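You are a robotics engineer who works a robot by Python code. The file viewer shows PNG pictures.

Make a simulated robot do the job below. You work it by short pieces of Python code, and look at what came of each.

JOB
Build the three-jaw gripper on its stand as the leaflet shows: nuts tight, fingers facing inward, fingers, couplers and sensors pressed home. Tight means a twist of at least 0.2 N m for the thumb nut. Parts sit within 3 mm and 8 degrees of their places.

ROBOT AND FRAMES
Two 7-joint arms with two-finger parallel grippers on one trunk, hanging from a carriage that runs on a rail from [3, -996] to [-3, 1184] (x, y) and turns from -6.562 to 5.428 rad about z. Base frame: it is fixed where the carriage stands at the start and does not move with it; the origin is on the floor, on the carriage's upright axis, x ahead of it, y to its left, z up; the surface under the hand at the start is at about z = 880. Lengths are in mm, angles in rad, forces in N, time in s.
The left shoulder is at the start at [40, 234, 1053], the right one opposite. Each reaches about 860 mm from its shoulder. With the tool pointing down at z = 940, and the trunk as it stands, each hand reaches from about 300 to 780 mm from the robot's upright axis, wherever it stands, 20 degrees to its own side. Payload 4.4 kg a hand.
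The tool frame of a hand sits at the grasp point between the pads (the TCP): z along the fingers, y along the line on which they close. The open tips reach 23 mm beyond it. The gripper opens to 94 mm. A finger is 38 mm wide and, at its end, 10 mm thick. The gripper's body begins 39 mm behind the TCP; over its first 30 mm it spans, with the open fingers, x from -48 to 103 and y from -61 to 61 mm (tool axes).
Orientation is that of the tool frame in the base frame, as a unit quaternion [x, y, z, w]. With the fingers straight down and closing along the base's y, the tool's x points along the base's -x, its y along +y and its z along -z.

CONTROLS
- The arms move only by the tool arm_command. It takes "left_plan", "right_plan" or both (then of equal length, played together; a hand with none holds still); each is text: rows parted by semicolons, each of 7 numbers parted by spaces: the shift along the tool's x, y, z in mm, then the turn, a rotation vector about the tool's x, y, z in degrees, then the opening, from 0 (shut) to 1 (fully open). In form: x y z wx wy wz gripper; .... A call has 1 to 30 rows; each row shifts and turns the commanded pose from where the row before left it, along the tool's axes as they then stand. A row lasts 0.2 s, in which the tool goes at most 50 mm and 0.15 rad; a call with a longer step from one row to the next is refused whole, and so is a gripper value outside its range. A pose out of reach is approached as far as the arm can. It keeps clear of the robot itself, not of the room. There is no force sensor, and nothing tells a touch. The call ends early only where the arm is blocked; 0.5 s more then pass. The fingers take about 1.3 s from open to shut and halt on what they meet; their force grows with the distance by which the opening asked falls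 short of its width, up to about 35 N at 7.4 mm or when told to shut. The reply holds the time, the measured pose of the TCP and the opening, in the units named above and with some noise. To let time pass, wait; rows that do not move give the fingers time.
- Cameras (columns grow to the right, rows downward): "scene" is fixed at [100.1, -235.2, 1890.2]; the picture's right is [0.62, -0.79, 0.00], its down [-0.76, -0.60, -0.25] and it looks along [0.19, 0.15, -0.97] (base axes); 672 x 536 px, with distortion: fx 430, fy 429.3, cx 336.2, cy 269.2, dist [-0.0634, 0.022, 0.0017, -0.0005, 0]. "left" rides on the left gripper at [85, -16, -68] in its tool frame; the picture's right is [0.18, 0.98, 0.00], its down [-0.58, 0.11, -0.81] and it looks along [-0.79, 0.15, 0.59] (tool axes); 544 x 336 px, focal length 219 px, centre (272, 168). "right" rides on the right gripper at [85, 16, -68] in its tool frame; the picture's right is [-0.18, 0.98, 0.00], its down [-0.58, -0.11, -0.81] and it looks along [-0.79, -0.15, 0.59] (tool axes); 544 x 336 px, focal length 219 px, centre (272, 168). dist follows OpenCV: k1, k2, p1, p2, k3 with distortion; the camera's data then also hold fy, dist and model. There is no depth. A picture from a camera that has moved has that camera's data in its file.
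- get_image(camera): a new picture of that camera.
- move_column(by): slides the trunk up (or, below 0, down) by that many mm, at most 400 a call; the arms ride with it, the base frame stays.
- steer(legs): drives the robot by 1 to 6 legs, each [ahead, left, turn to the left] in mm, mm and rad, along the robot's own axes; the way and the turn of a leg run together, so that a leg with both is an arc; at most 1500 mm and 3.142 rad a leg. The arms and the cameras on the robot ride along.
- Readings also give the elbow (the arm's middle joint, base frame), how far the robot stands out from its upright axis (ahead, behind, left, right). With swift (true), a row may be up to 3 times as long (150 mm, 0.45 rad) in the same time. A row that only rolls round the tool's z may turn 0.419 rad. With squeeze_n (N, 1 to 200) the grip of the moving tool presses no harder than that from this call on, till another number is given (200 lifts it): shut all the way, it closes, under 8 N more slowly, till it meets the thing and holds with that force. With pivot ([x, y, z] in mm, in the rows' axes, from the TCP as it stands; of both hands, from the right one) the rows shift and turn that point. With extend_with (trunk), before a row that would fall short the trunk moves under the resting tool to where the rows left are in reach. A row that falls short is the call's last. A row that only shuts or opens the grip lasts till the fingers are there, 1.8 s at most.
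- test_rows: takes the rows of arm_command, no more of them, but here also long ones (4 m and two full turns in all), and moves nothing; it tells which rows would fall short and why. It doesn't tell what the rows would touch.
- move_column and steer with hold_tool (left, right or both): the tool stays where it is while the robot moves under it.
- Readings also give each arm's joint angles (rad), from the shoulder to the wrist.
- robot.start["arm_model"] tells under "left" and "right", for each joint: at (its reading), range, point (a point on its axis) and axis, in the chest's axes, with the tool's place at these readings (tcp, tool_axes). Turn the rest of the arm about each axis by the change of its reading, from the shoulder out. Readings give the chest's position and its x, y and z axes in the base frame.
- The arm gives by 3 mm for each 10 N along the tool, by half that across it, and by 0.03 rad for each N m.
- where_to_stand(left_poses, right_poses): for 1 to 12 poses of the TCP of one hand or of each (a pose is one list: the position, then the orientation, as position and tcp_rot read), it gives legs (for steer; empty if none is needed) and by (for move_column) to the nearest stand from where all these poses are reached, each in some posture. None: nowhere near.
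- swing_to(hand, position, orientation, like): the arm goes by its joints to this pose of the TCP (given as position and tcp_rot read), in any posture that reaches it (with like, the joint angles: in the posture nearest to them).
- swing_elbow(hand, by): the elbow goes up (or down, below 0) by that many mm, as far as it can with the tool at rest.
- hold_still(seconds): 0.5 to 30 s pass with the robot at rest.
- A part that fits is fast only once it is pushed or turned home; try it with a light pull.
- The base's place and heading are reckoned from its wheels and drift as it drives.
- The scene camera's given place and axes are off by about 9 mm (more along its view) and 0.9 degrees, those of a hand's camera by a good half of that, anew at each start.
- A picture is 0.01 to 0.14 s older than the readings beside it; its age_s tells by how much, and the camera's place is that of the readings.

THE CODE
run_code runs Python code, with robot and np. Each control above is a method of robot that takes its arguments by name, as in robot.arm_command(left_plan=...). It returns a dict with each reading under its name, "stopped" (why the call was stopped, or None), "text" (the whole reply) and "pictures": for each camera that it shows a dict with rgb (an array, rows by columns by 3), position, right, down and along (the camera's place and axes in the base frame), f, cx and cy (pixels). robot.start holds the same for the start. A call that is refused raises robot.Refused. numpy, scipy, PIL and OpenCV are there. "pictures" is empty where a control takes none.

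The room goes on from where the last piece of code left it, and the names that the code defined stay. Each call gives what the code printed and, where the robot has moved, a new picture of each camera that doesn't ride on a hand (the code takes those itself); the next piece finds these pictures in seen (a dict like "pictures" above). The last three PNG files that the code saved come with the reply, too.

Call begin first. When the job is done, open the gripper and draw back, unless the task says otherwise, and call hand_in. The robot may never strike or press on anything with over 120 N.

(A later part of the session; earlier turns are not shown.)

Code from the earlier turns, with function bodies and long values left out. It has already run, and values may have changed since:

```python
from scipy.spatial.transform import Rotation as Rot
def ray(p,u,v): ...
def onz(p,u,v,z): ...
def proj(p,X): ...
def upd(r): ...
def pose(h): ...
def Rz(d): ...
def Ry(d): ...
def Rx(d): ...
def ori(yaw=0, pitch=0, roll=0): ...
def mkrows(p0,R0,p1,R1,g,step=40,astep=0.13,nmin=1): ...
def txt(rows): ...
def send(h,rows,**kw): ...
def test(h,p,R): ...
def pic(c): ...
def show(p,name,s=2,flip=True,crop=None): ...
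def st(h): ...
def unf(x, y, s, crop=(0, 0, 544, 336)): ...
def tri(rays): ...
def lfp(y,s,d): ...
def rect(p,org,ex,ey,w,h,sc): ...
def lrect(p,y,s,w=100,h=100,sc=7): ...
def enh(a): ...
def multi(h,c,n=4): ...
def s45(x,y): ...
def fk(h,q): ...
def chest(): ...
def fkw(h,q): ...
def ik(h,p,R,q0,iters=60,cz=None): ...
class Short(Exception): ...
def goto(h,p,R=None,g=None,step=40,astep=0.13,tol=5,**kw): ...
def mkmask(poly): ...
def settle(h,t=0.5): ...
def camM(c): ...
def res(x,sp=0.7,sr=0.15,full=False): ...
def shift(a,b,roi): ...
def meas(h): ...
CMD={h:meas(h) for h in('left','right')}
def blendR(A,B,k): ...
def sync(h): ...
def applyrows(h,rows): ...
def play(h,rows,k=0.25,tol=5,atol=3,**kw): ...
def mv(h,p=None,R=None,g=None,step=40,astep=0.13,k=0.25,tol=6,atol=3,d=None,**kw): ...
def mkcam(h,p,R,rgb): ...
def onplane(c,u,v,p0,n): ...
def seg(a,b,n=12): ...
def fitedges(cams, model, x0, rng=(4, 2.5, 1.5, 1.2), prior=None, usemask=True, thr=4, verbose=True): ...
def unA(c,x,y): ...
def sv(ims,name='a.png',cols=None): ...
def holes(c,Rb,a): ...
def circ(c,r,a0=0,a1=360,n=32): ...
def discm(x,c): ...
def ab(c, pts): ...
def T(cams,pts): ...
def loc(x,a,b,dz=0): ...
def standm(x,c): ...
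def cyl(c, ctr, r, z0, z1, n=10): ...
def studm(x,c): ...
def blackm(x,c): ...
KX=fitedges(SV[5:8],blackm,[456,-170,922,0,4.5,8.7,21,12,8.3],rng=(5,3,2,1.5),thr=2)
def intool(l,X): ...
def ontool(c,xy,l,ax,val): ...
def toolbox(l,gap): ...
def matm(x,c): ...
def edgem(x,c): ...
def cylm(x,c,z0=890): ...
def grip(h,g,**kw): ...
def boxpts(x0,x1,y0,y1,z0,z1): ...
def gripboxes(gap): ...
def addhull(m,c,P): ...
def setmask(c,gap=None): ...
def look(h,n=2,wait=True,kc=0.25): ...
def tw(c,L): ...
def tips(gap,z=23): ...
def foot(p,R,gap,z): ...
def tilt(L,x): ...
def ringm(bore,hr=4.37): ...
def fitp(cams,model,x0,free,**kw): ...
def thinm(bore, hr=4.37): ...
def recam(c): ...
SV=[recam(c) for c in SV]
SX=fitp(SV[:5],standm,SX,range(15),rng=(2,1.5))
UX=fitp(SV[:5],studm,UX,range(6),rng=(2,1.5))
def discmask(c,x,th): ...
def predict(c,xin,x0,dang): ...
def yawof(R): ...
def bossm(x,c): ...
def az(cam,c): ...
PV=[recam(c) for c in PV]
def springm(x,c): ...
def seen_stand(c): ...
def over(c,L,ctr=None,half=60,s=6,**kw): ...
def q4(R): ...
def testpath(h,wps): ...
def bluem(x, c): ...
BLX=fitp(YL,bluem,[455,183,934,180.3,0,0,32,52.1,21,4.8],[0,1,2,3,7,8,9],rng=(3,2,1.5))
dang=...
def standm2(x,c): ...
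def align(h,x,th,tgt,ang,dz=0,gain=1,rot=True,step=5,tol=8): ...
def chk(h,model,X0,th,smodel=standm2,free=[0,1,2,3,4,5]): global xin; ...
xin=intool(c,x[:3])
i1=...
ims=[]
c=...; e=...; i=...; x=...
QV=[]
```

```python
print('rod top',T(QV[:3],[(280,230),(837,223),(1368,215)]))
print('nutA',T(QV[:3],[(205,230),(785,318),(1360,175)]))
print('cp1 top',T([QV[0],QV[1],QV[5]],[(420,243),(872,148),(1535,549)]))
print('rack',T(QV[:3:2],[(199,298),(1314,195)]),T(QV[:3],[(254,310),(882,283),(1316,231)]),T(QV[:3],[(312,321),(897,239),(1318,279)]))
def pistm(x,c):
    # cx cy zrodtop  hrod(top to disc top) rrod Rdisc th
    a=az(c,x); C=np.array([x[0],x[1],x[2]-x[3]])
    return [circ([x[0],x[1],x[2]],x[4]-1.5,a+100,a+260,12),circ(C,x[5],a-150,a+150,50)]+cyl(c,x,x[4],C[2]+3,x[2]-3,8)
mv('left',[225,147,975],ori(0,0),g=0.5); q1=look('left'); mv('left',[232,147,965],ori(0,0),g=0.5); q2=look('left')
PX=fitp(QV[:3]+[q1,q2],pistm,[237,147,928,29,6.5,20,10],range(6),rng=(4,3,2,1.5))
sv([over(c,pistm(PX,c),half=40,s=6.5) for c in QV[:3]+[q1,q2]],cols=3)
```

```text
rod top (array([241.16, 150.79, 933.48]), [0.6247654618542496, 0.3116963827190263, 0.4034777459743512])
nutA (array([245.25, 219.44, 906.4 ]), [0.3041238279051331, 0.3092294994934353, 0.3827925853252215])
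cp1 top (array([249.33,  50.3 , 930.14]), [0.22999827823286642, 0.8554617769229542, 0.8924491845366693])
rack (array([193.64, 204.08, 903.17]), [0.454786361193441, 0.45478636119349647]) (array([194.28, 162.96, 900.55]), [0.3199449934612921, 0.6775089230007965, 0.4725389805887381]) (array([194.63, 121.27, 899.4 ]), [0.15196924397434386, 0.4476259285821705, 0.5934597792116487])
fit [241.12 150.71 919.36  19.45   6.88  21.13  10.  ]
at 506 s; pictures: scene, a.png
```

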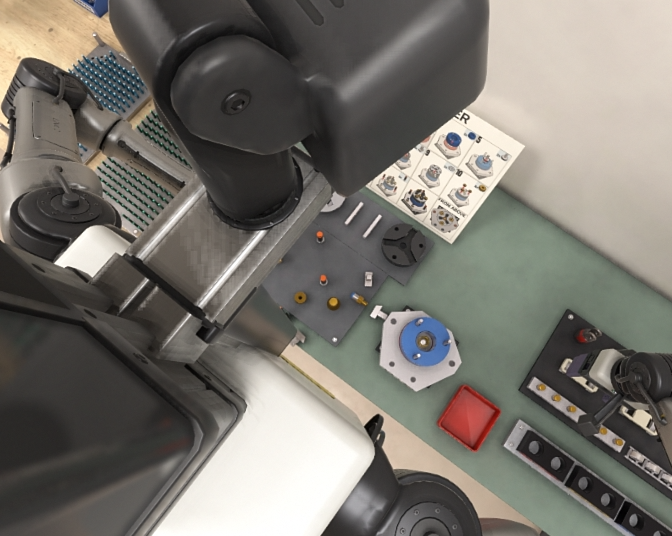

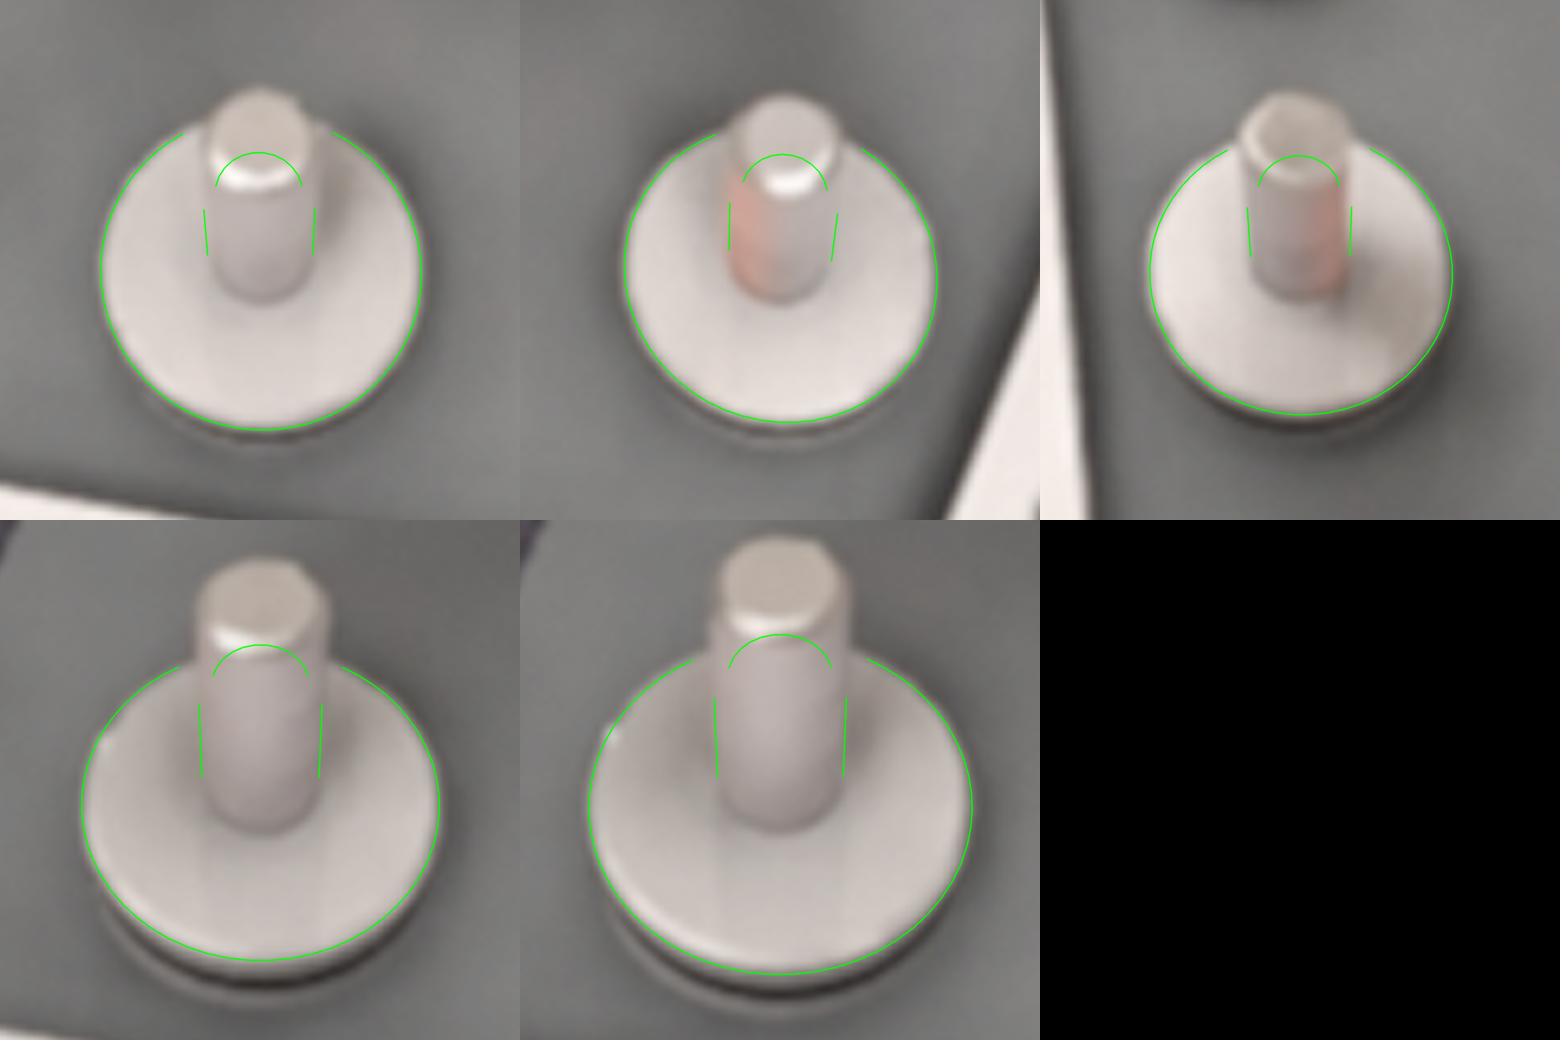

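```python
def pistm(x,c):
    # cx cy zdisctop ang tx ty hrod rrod Rdisc
    a=az(c,x); C=np.array(x[:3])
    return tilt([circ(C+[0,0,x[6]],x[7]-1.5,a+110,a+250,12),circ(C,x[8],a-145,a+145,50),circ(C,x[7],a-60,a+60,10)]+cyl(c,x,x[7],C[2]+3,C[2]+x[6]-3,12),x)
PX=fitp(QV[:3]+[q1,q2],pistm,[241.1,150.7,899.9,0,0,0,33.6,6.9,21.1],[0,1,2,6,7,8],rng=(2,1.5))
c=q2; x=fitp([c],pistm,PX,[0,1],rng=(2,1.5)); 
mv('left',[PX[0],PX[1],965],ori(0,0),g=0.33); c=look('left'); x=fitp([c],pistm,PX,[0,1],rng=(3,1.5)); e=x[:2]-c['tcp'][:2]; print(e)
mv('left',d=[e[0]*.7,e[1]*.7,938.5-CMD['left'][0][2]],k=0,step=8)
print(grip('left',0,squeeze_n=25)); mv('left',d=[0,0,20],k=0,step=8); c2=look('left')
x=fitp([c2],pistm,PX+np.r_[0,0,20,np.zeros(6)],[0,1,2,4,5],rng=(3,1.5)); xin=intool(c2,x[:3]); print(xin,c2['gap']); dang=0
i0=over(c2,pistm(x,c2),half=70,s=5)
mv('left',d=[0,0,70],step=25); mv('left',[290,-100,1085],ori(30),step=30); R=ori(55); P=np.r_[285.3,-335,1085]-R@[xin[0],xin[1],0]
mv('left',P,R,step=30); mv('left',np.r_[P[:2],1035],step=15); st('left')
def pmask(c,x):
    m=c['mask'].copy(); addhull(m,c,np.vstack([circ(x[:3],22.5),circ(np.array(x[:3])-[0,0,12],22.5)])); addhull(m,c,np.vstack([circ(x[:3],8),circ(np.array(x[:3])+[0,0,35],8)])); return dict(c,mask=m)
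BS=np.r_[285.3,-335,973.8,180.2,0,0,BLX[6:]]
def pchk():
    c=look('left'); x=fitp([c],pistm,np.r_[c['tcp']+c['R']@xin,PX[3:]],[0,1,2,4,5],rng=(3,1.5),verbose=False)
    b=fitp([pmask(c,x)],lambda x,c:bluem(x,c)[:3],BS,[0,1,2],rng=(3,1.5),verbose=False)
    print('piston',x[:6],intool(c,x[:3]),'ring',b[:3],'err',x[:2]-b[:2],c['tcp']-CMD['left'][0])
    return c,x,b,over(c,pistm(x,c)+bluem(b,c)[:3],ctr=x[:3],half=70,s=5)
c,x,b,i1=pchk(); sv([i0,i1])
```

```text
fit [241.1  150.72 900.08   0.     0.     0.    33.97   6.71  21.12]
fit [241.28 150.81 900.08   0.     0.     0.    33.97   6.71  21.12]
fit [241.09 150.75 900.08   0.     0.     0.    33.97   6.71  21.12]
[0.27 0.47]
12.8
fit [236.19 151.04 928.11   0.    10.35  -8.97  33.97   6.71  21.12]
[ 3.76  0.27 30.78] 12.8
left [ 287.2 -332.  1032.8] z [ 0. -0. -1.] y [-0.82  0.57 -0.  ] gap 12.8 q [0.768, -0.185, -1.566, 1.501, 0.768, -1.656, 2.62] el [295.9, -4.4, 1188.6]
piston [ 286.34 -333.56  999.26    0.      0.97    2.47] [ 1.95  0.22 34.31] ring [ 284.61 -334.84  973.59] err [1.73 1.28] [-0.04 -0.02 -0.95]
at 518 s; pictures: scene, a.png
```

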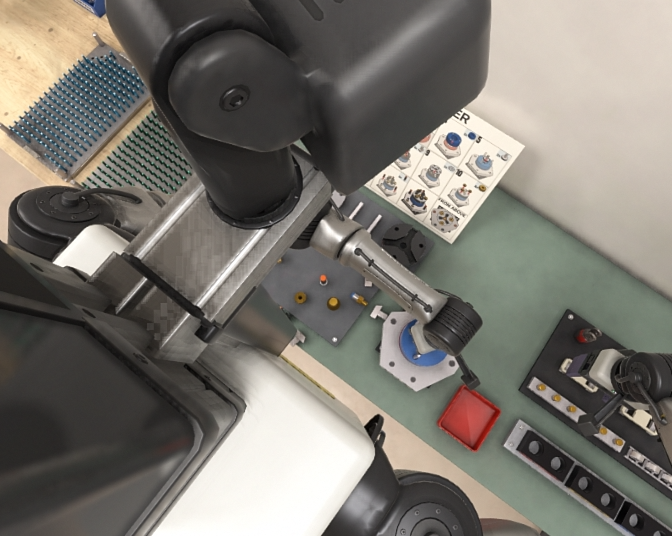

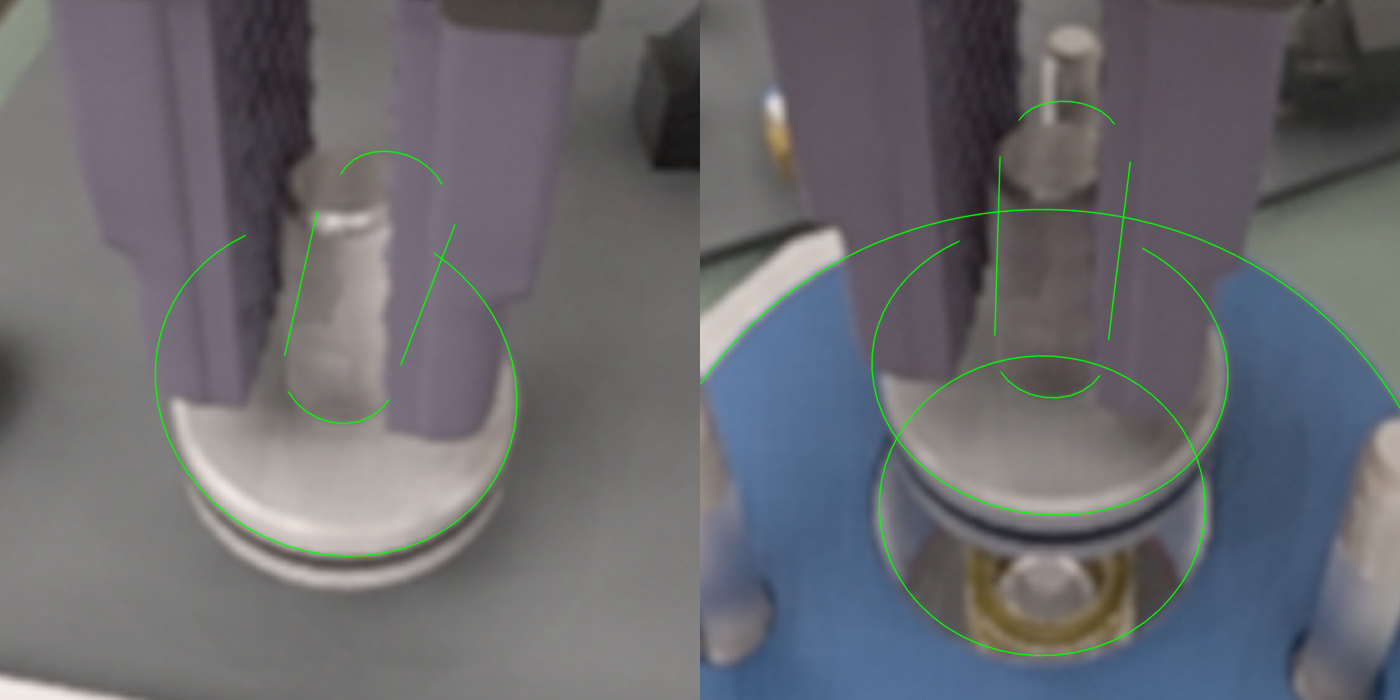

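```python
def pistm2(x,c):
    a=az(c,x); C=np.array(x[:3])
    return [circ(C-[0,0,x[3]],21.2,a-60,a+60,25),circ(C-[0,0,x[4]],21.2,a-55,a+55,25),circ(C-[0,0,x[5]],21.1,a-55,a+55,25)]+cyl(c,x,21.1,C[2]-8,C[2]-1,5)
P2=fitp([q1,q2],pistm2,[241.2,150.78,900.08,3.5,7,11],[3,4,5],rng=(1.2,1.0))
xin=np.array([0,0,38.4]); ims=[over(q2,pistm2(P2,q2),ctr=P2[:3],half=45,s=6)]
for q in (c2,c):
    x=fitp([q],pistm2,np.r_[q['tcp']+q['R']@xin,P2[3:]],[0,1],rng=(1.5,1.2)); print(intool(q,x[:3]))
    ims.append(over(q,pistm2(x,q)+pistm(np.r_[x[:3],PX[3:]],q),ctr=x[:3],half=45,s=6))
sv(ims)
```

```text
fit [241.2  150.78 900.08   1.71   5.65  10.  ]
fit [240.45 151.06 920.48   1.71   5.65  10.  ]
[-0.52  0.3  38.4 ]
fit [ 287.73 -331.59  995.17    1.71    5.65   10.  ]
[-0.45  0.21 38.4 ]
at 518 s; pictures: a.png
```

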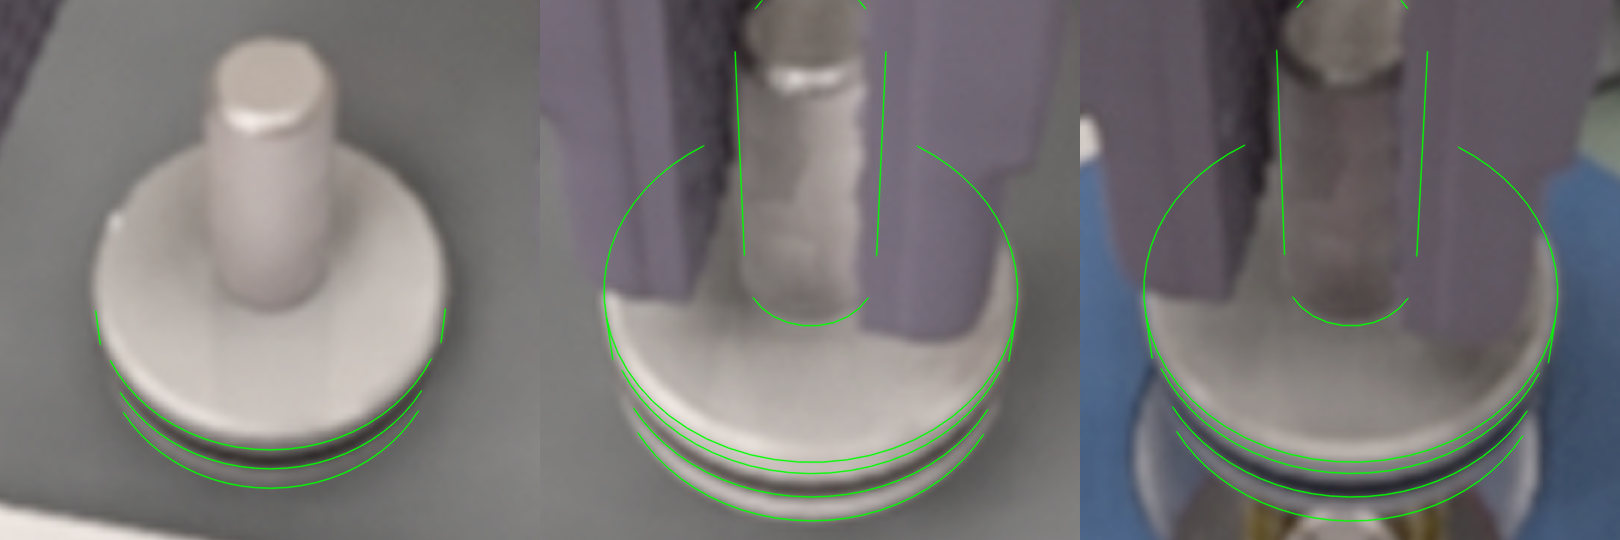

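```python
xin=np.array([-0.5,0.25,38.4])
def pchk():
    c=look('left'); x=np.r_[c['tcp']+c['R']@xin,P2[3:]]
    b=fitp([pmask(c,x)],lambda x,c:bluem(x,c)[:2],BS,[0,1],rng=(3,1.5),verbose=False)
    print('piston',x[:3],'ring',b[:3],'err',x[:2]-b[:2],c['tcp']-CMD['left'][0])
    return c,x,b,over(c,pistm2(x,c)+bluem(b,c)[:3],ctr=x[:3],half=55,s=4.8)
mv('left',d=[-2.9,-3.2,-6],k=0)
for i in range(4):
    c,x,b,i1=pchk(); e=b[:2]-x[:2]
    if np.linalg.norm(e)<0.7: break
    mv('left',d=np.r_[e*0.75,0],k=0)
ims=[i1]
if np.linalg.norm(e)<0.7:
    for dz in(-9,-10,-4,-2):
        mv('left',d=[0,0,dz],k=0,step=3,tol=8); c,x,b,i=pchk(); ims.append(i)
        if c['tcp'][2]-CMD['left'][0][2]>1.2: break
sv([ims[0],ims[1],ims[-1]])
```

```text
piston [ 284.66 -334.65  990.04] ring [ 285.16 -334.66  973.8 ] err [-0.5   0.01] [-0.2   0.07 -0.09]
piston [ 285.11 -334.97  980.83] ring [ 284.7 -335.1  973.8] err [0.41 0.12] [ 0.24 -0.23 -0.3 ]
piston [ 284.55 -334.73  970.97] ring [ 284.77 -335.07  973.8 ] err [-0.22  0.34] [-0.38  0.02 -0.15]
piston [ 284.49 -334.87  967.28] ring [ 284.72 -335.23  973.8 ] err [-0.23  0.37] [-0.39 -0.16  0.15]
piston [ 284.57 -334.61  965.69] ring [ 284.72 -334.91  973.8 ] err [-0.15  0.3 ] [-0.29  0.08  0.57]
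at 525 s; pictures: scene, a.png
```

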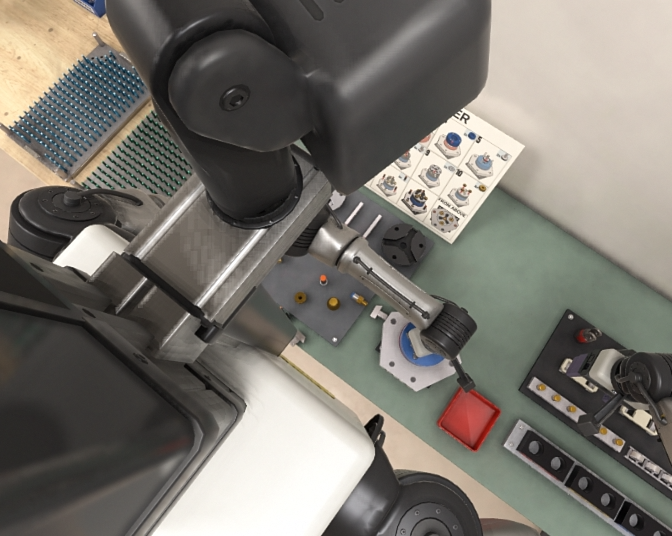

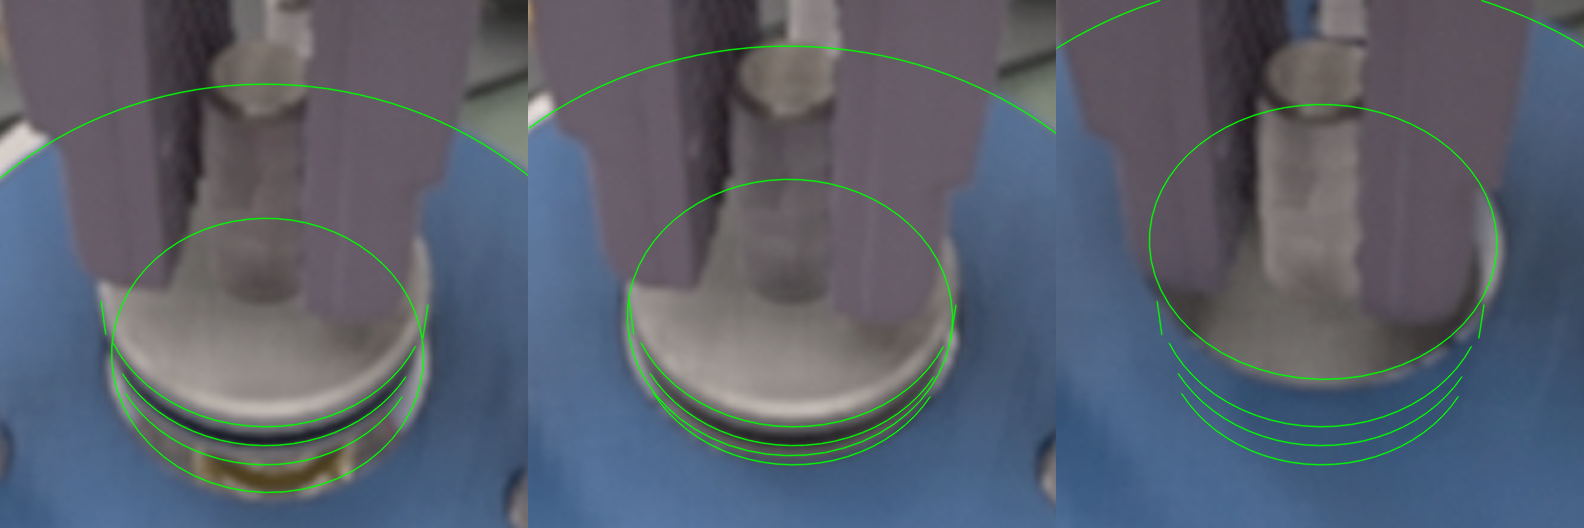

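```python
print(grip('left',0.24)); mv('left',d=[0,0,70],step=15,k=0)
mv('left',[320,-100,1090],ori(20,0),g=0.8); mv('left',[300,180,1080],ori(0,0)); st('left')
mv('right',[300,-400,1085],ori(20,0),g=1); AV=[]
for p,yw in[([290,-340,1062],45),([290,-330,1062],-45),([290,-330,1062],-110)]:
    mv('right',p,ori(yw,-8)); AV.append(look('right'))
b=fitp(AV,lambda x,c:bluem(x,c)[:3],BS,[0,1,2,7,8],rng=(3,1.5))
def rodm(x,c):
    a=az(c,x); return [circ(x[:3],5.4,n=20)]+cyl(c,x,6.9,x[2]-22,x[2]-3,10)
x=fitp(AV,rodm,[286,-335,999.5],[0,1,2],rng=(3,1.5)); UX2=fitp(AV,lambda x,c:[l[8:] if len(l)==16 else l for l in studm(x,c)],UX,[0,1,2,3],rng=(2,1.5))
sv([over(c,bluem(b,c)[:3]+rodm(x,c),ctr=b[:3],half=80,s=3.3) for c in AV])
```

```text
22.9
left [ 300.   181.5 1079. ] z [-0.  0. -1.] y [-0.  1.  0.] gap 75.5 q [0.965, 1.281, -1.651, 2.318, 0.972, -1.23, 1.162] el [156.5, 445.7, 1369.3]
fit [ 286.03 -335.65  975.08  180.2     0.      0.     32.     51.83   21.8     4.35]
fit [ 285.9  -335.18 1000.22]
fit [ 286.77 -335.19 1016.9   180.09   41.11    3.84]
at 540 s; pictures: scene, a.png
```

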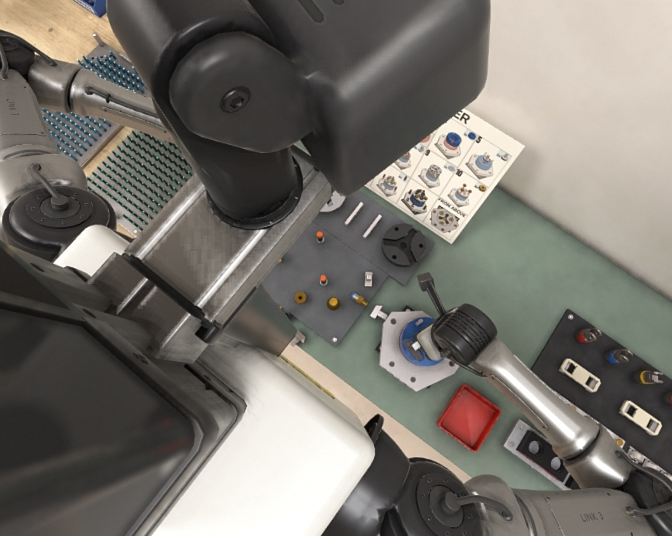

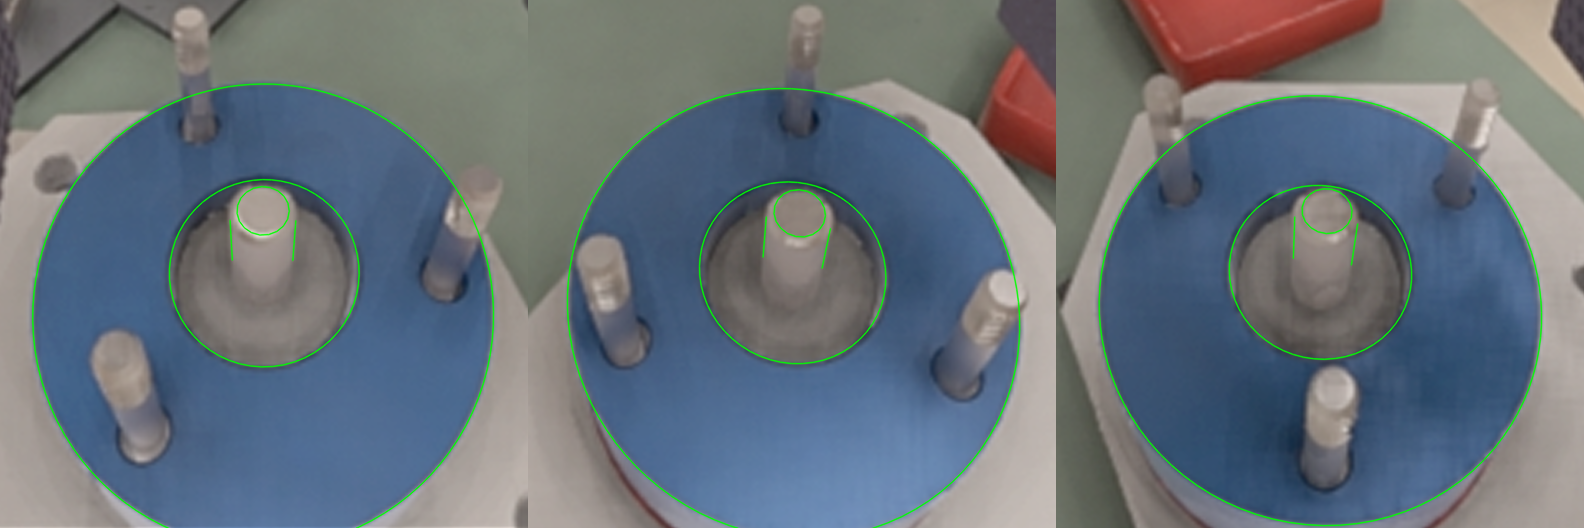

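```python
SC=np.array([286.4,-335.05]); UX[:2]=SC
def blackt(x,c):
    # cx cy ztop ang(holes) tx ty
    y=np.r_[x[:3],x[3]-180,KX[4:]]
    L=blackm(y,c)[:-1]
    return tilt(L,x)
KX=fitp(SV[5:8],blackm,KX,range(9),rng=(2,1.5),thr=2)
BK=np.r_[KX[:3],KX[3]+180,0,0]
mv('right',[380,-230,1075],ori(-90,0),g=0.44); P=np.array([BK[0]-34.55,BK[1],0])
mv('right',P+[0,0,1000]); v1=look('right'); mv('right',P+[0,0,953],step=15)
for i in range(4):
    c=look('right'); x=fitp([c],blackt,BK,[0,1,3],rng=(3,1.5),thr=2); e=x[:2]+[-34.55,0]-c['tcp'][:2]; print(e,c['tcp'],c['gap'])
    if abs(e[1])<1.2 and abs(e[0])<1.0: break
    mv('right',d=[e[0]*.8,e[1]*.8,0],k=0)
i0=over(c,blackt(x,c)+foot(c['tcp'],c['R'],c['gap'],BK[2]),ctr=BK[:3],half=(125,90),s=3.1,gam=.5)
print(mv('right',d=[0,0,936.5-CMD['right'][0][2]],step=5,k=0))
c1=look('right'); print(c1['tcp'])
if c1['tcp'][2]<939:
    print(grip('right',0,squeeze_n=200))
    mv('right',d=[0,0,14],step=6,k=0); c3=look('right'); print(c3['gap'],c3['tcp']-CMD['right'][0])
    x=fitp([c3],blackt,BK+[0,0,12,0,0,0],[0,1,2,3,4,5],rng=(4,3,1.5),thr=2); xin=intool(c3,x[:3]); print(xin); dang=x[3]-yawof(c3['R'])
    sv([i0,over(c3,blackt(x,c3),ctr=x[:3],half=(125,90),s=3.1,gam=.5)])
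```

```text
fit [ 456.19 -171.64  922.53    0.25    4.39    8.34   19.53   15.32    7.95]
fit [ 456.49 -172.21  922.53  180.14    0.      0.  ]
[-0.2 -0.7] [ 422.14 -171.51  952.82] 40.7
[ 0.82  0.82 -0.67]
[ 422.35 -170.6   936.58]
34.3
34.3 [ 0.88  1.08 -0.03]
fit [ 457.37 -171.66  936.49  180.09    0.07    0.1 ]
[-1.13 34.77 13.85]
at 549 s; pictures: scene, a.png
```

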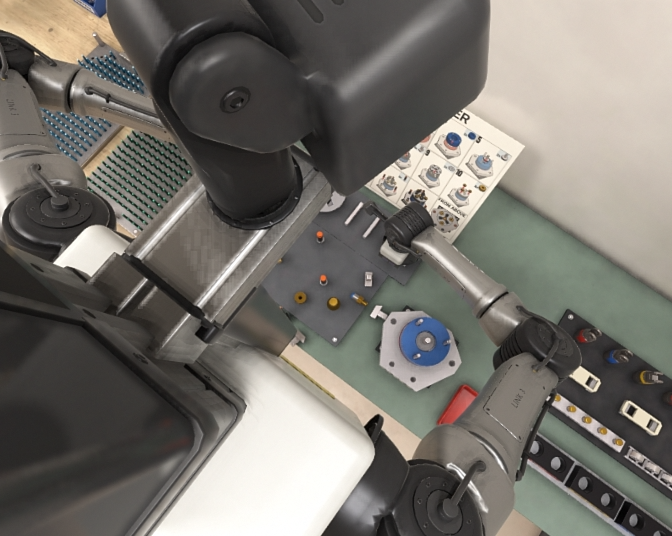

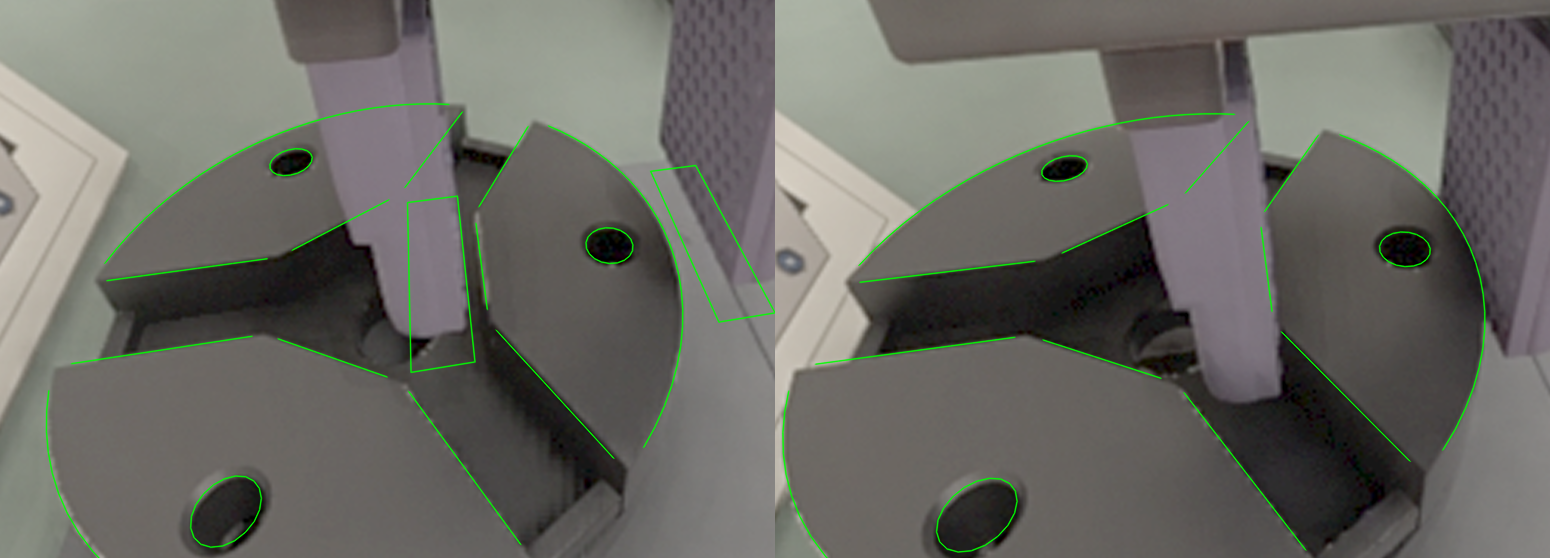

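```python
mv('right',d=[0,0,60],step=20,k=0); mv('right',[380,-230,1080],step=25,k=0)
P=np.r_[SC,1080]-CMD['right'][1]@[xin[0],xin[1],0]
mv('right',P,step=25,k=0); mv('right',np.r_[P[:2],1059],step=10,k=0)
def standm3(x,c): return standm(x,c)+[circ([x[0]-.2,x[1]-.5,974.6],51.85,n=100)]
def chk(h,model,X0,th,smodel=standm3,free=[0,1,2,3,4,5],gam=.5,thr=2):
    c=look(h); x=fitp([c],model,predict(c,xin,X0,dang),free,rng=(3,1.5),verbose=False,thr=thr)
    s=fitp([discmask(c,x,th)],smodel,SX,[0,1],rng=(3,2,1.5),verbose=False); s=s[:2]+[.3,0]
    b=np.array(x[:3])+Rot.from_rotvec(np.radians([x[4],x[5],0])).as_matrix()@[0,0,-th]
    print('disc',x[:6],'in',intool(c,x[:3]),'stand',s,'err',b[:2]-s,'bot %.1f'%b[2],'tcp-cmd',c['tcp']-CMD[h][0])
    u=UX.copy(); u[:2]=s
    return c,x,s,b[:2]-s,over(c,model(x,c)+studm(u,c),ctr=x[:3]-[0,0,th*.6+5],half=(125,100),s=3.1,gam=gam)
for i in range(4):
    c,x,s,e,i1=chk('right',blackt,BK,21.5)
    if np.linalg.norm(e)<0.8 and abs(x[3]-180.2)<0.7: break
    align('right',x,21.5,s,180.2,gain=0.75,rot=abs(x[3]-180.2)>0.5)
if np.linalg.norm(e)<0.8:
    mv('right',d=[0,0,-12],k=0,step=3,tol=8); c,x,s,e,i2=chk('right',blackt,BK,21.5); sv([i1,i2])
```

```text
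disc [ 286.19 -334.17 1044.92  180.04   -0.06   -0.34] in [-0.97 34.68 13.83] stand [ 285.82 -334.97] err [0.5  0.78] bot 1023.4 tcp-cmd [-0.14  0.79 -0.32]
disc [ 285.74 -335.32 1044.59  180.07   -0.1    -0.32] in [-0.99 34.7  13.85] stand [ 285.91 -334.74] err [-0.05 -0.62] bot 1023.1 tcp-cmd [-0.24  0.25 -0.6 ]
disc [ 285.7  -334.49 1033.39  180.12   -0.07   -0.34] in [-1.06 34.77 13.9 ] stand [ 285.59 -334.53] err [0.24 0.01] bot 1011.9 tcp-cmd [-0.35  1.12  0.22]
at 558 s; pictures: scene, a.png
```

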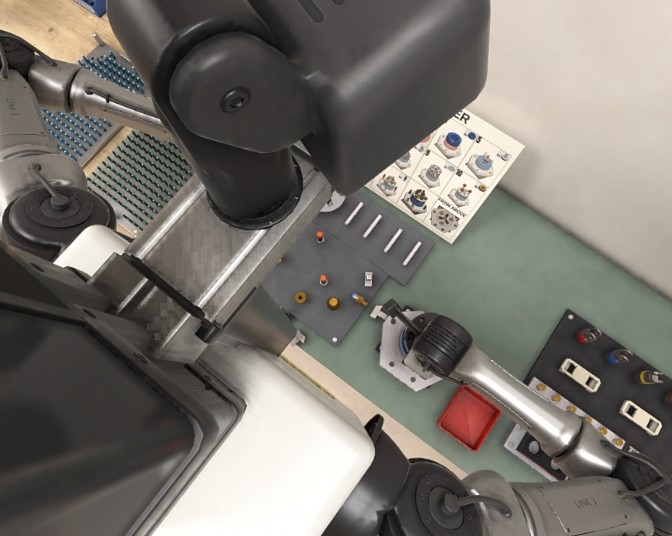

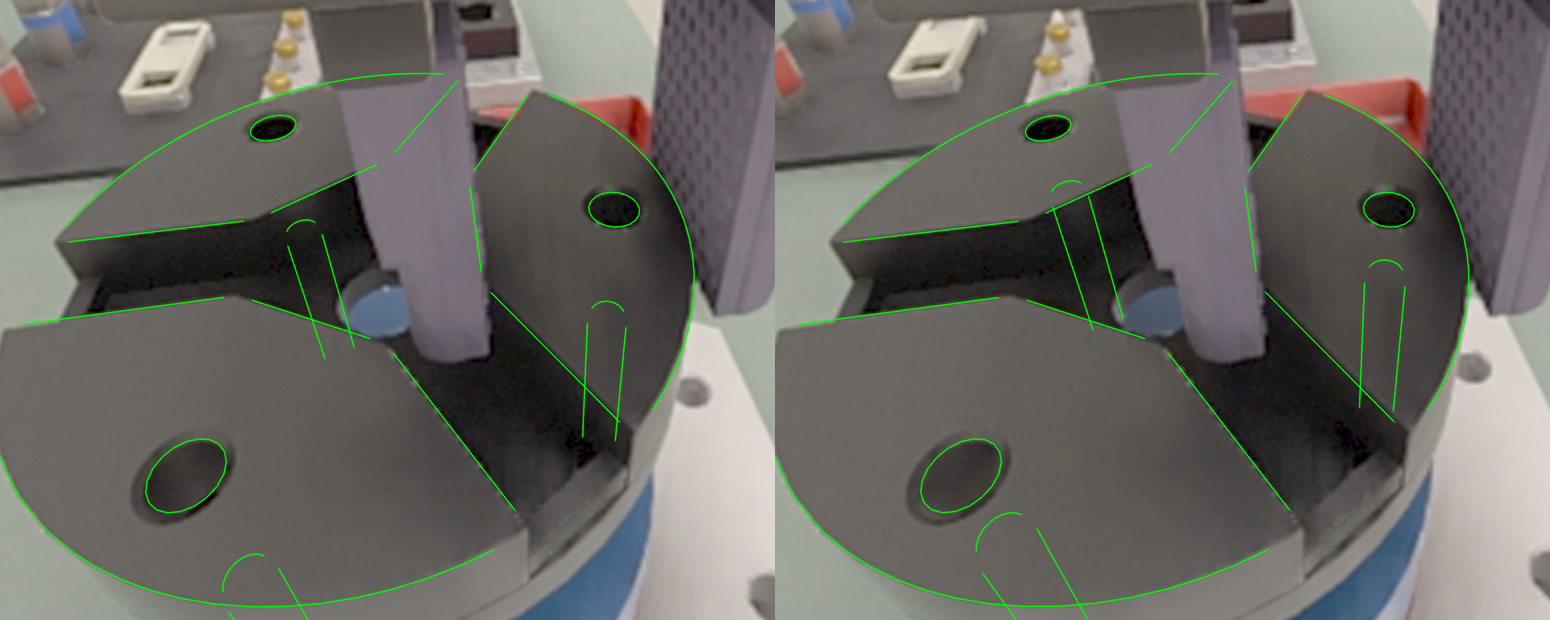

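```python
ims=[]
for dz in(-16,-10,-8,-3,-2,-1.5):
    mv('right',d=[0,0,dz],k=0,step=3,tol=8); c,x,s,e,i=chk('right',blackt,BK,21.5); ims.append(i)
    if c['tcp'][2]-CMD['right'][0][2]>1.3: break
sv([ims[0],ims[-1]])
```

```text
disc [ 285.74 -334.93 1016.99  180.39   -0.08   -0.62] in [-1.01 34.59 13.85] stand [ 286.19 -334.63] err [-0.22 -0.33] bot 995.5 tcp-cmd [-0.16  0.63 -0.29]
disc [ 285.89 -334.69 1006.89  180.3    -0.15   -0.27] in [-1.22 34.91 13.95] stand [ 285.9  -334.21] err [ 0.09 -0.54] bot 985.4 tcp-cmd [-0.32  1.05 -0.26]
disc [ 286.34 -334.88  999.01  180.27   -0.07   -0.09] in [-1.15 34.84 13.89] stand [ 286.03 -334.67] err [ 0.35 -0.23] bot 977.5 tcp-cmd [ 0.24  0.83 -0.11]
disc [ 286.51 -334.84  997.04  180.06   -0.12    0.04] in [-1.11 34.81 13.75] stand [ 285.81 -334.8 ] err [ 0.68 -0.08] bot 975.5 tcp-cmd [0.44 0.88 0.76]
disc [ 286.76 -334.65  996.95  180.07   -0.02    0.01] in [-1.13 34.81 13.84] stand [ 285.83 -334.63] err [ 0.93 -0.03] bot 975.5 tcp-cmd [0.71 1.08 2.83]
at 565 s; pictures: scene, a.png
```

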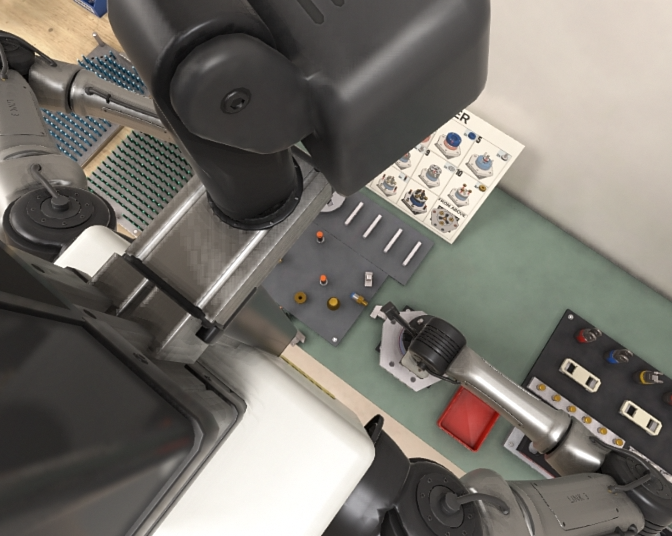

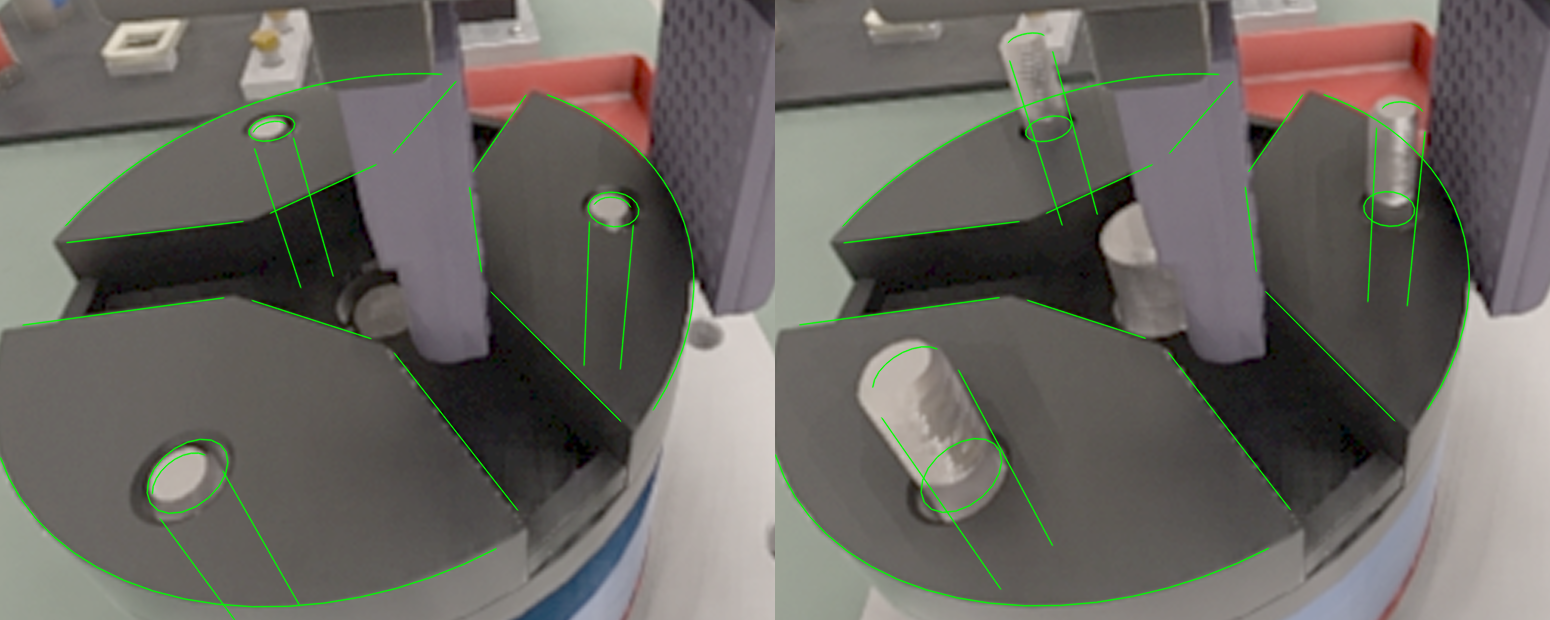

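```python
mv('right',d=[-0.4,0,2],k=0); print(grip('right',0.405)); c1=look('right'); print(c1['tcp']-CMD['right'][0])
mv('right',d=[0,0,8],k=0,step=2); c2=look('right'); mv('right',d=[0,0,50],k=0,step=10)
AV=[]
for p,yw in[([290,-330,1070],-100),([290,-330,1070],-30),([290,-340,1070],45)]:
    mv('right',p,ori(yw,-8),g=1); AV.append(look('right'))
b=fitp(AV,blackt,[286.4,-335,997,180.2,0,0],range(6),rng=(3,1.5),thr=2)
def rodm(x,c):
    a=az(c,x); return [circ(x[:3],5.4,n=20)]+cyl(c,x,6.9,x[2]-12,x[2]-3,10)
x=fitp(AV,rodm,[286,-335,1000],[0,1,2],rng=(3,1.5)); ROD=x; BKS=b
sv([over(c,blackt(b,c)+rodm(x,c),ctr=b[:3],half=90,s=3,gam=.5) for c in AV])
```

```text
38.2
[0.97 1.47 0.53]
fit [ 287.47 -334.91  995.9   180.15   -0.18   -0.43]
fit [ 287.09 -334.93  999.9 ]
at 578 s; pictures: scene, a.png
```

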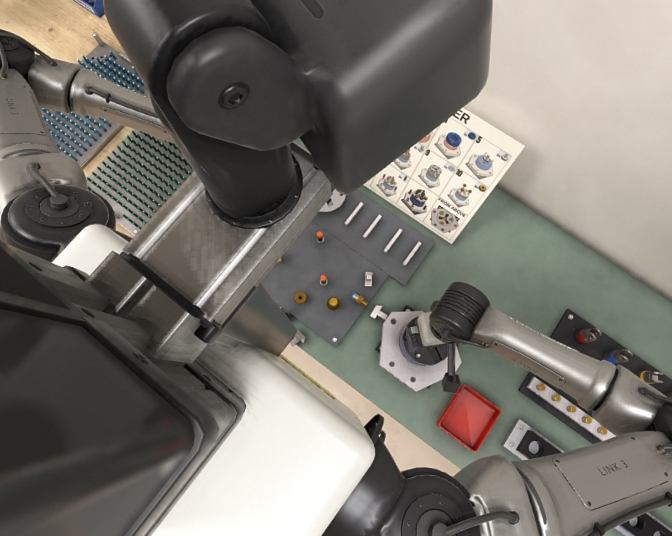

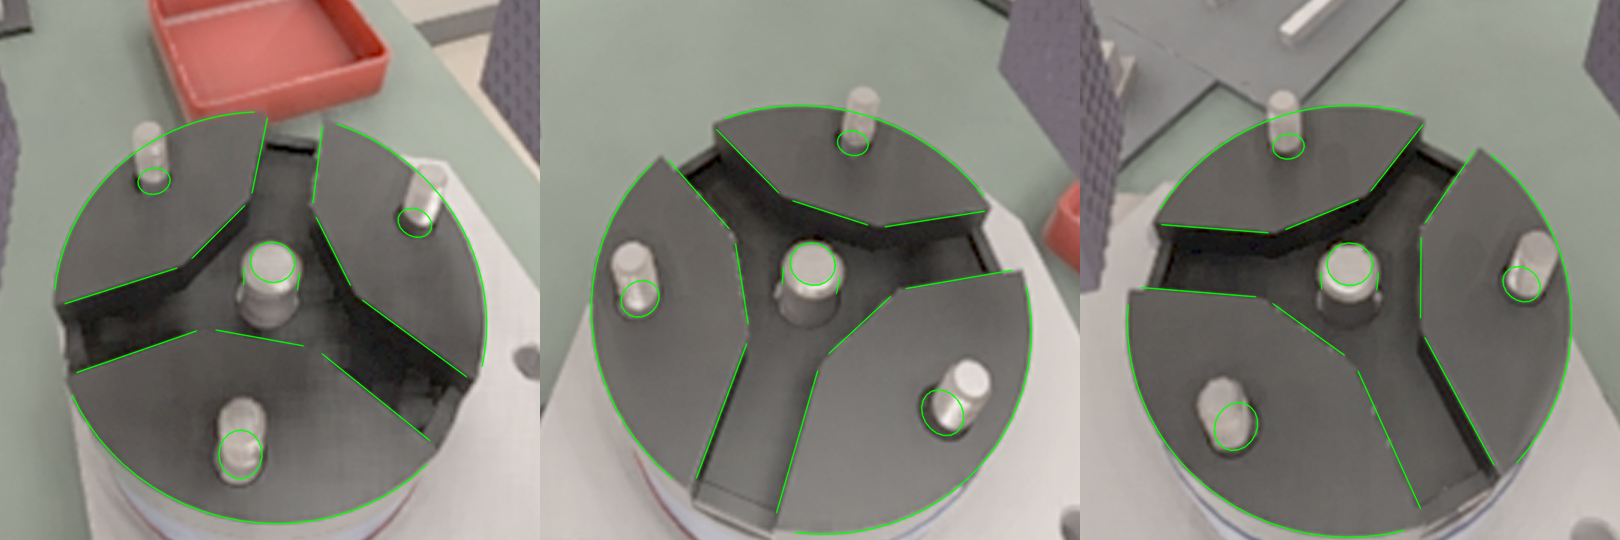

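```python
mv('right',[260,-200,1070],ori(0,0),g=0.6); mv('right',[235,-119,985],ori(0,0)); s1=look('right'); mv('right',[240,-119,975],ori(0,0),step=20); s2=look('right')
def conem(x,c):
    # cx cy ztop rtop h rbase hcyl
    a=az(c,x); zb=x[2]-x[4]
    return [circ(x[:3],x[3]-1,a+105,a+255,16),circ([x[0],x[1],zb],x[5],a-75,a+75,24)]+cyl(c,x,x[3],x[2]-x[6],x[2]-2,8)
CX=fitp([s1,s2,PV[1],PV[2],PV[4],PV[5],PV[8]],conem,[245,-119,919,8.6,30,14,9],range(6),rng=(3,2,1.5))
sv([over(c,conem(CX,c),half=32,s=8) for c in (s1,s2,PV[1],PV[2],PV[4],PV[8])],cols=3)
```

```text
fit [ 244.37 -120.17  919.02    9.84   30.69   15.72    9.  ]
at 584 s; pictures: scene, a.png
```

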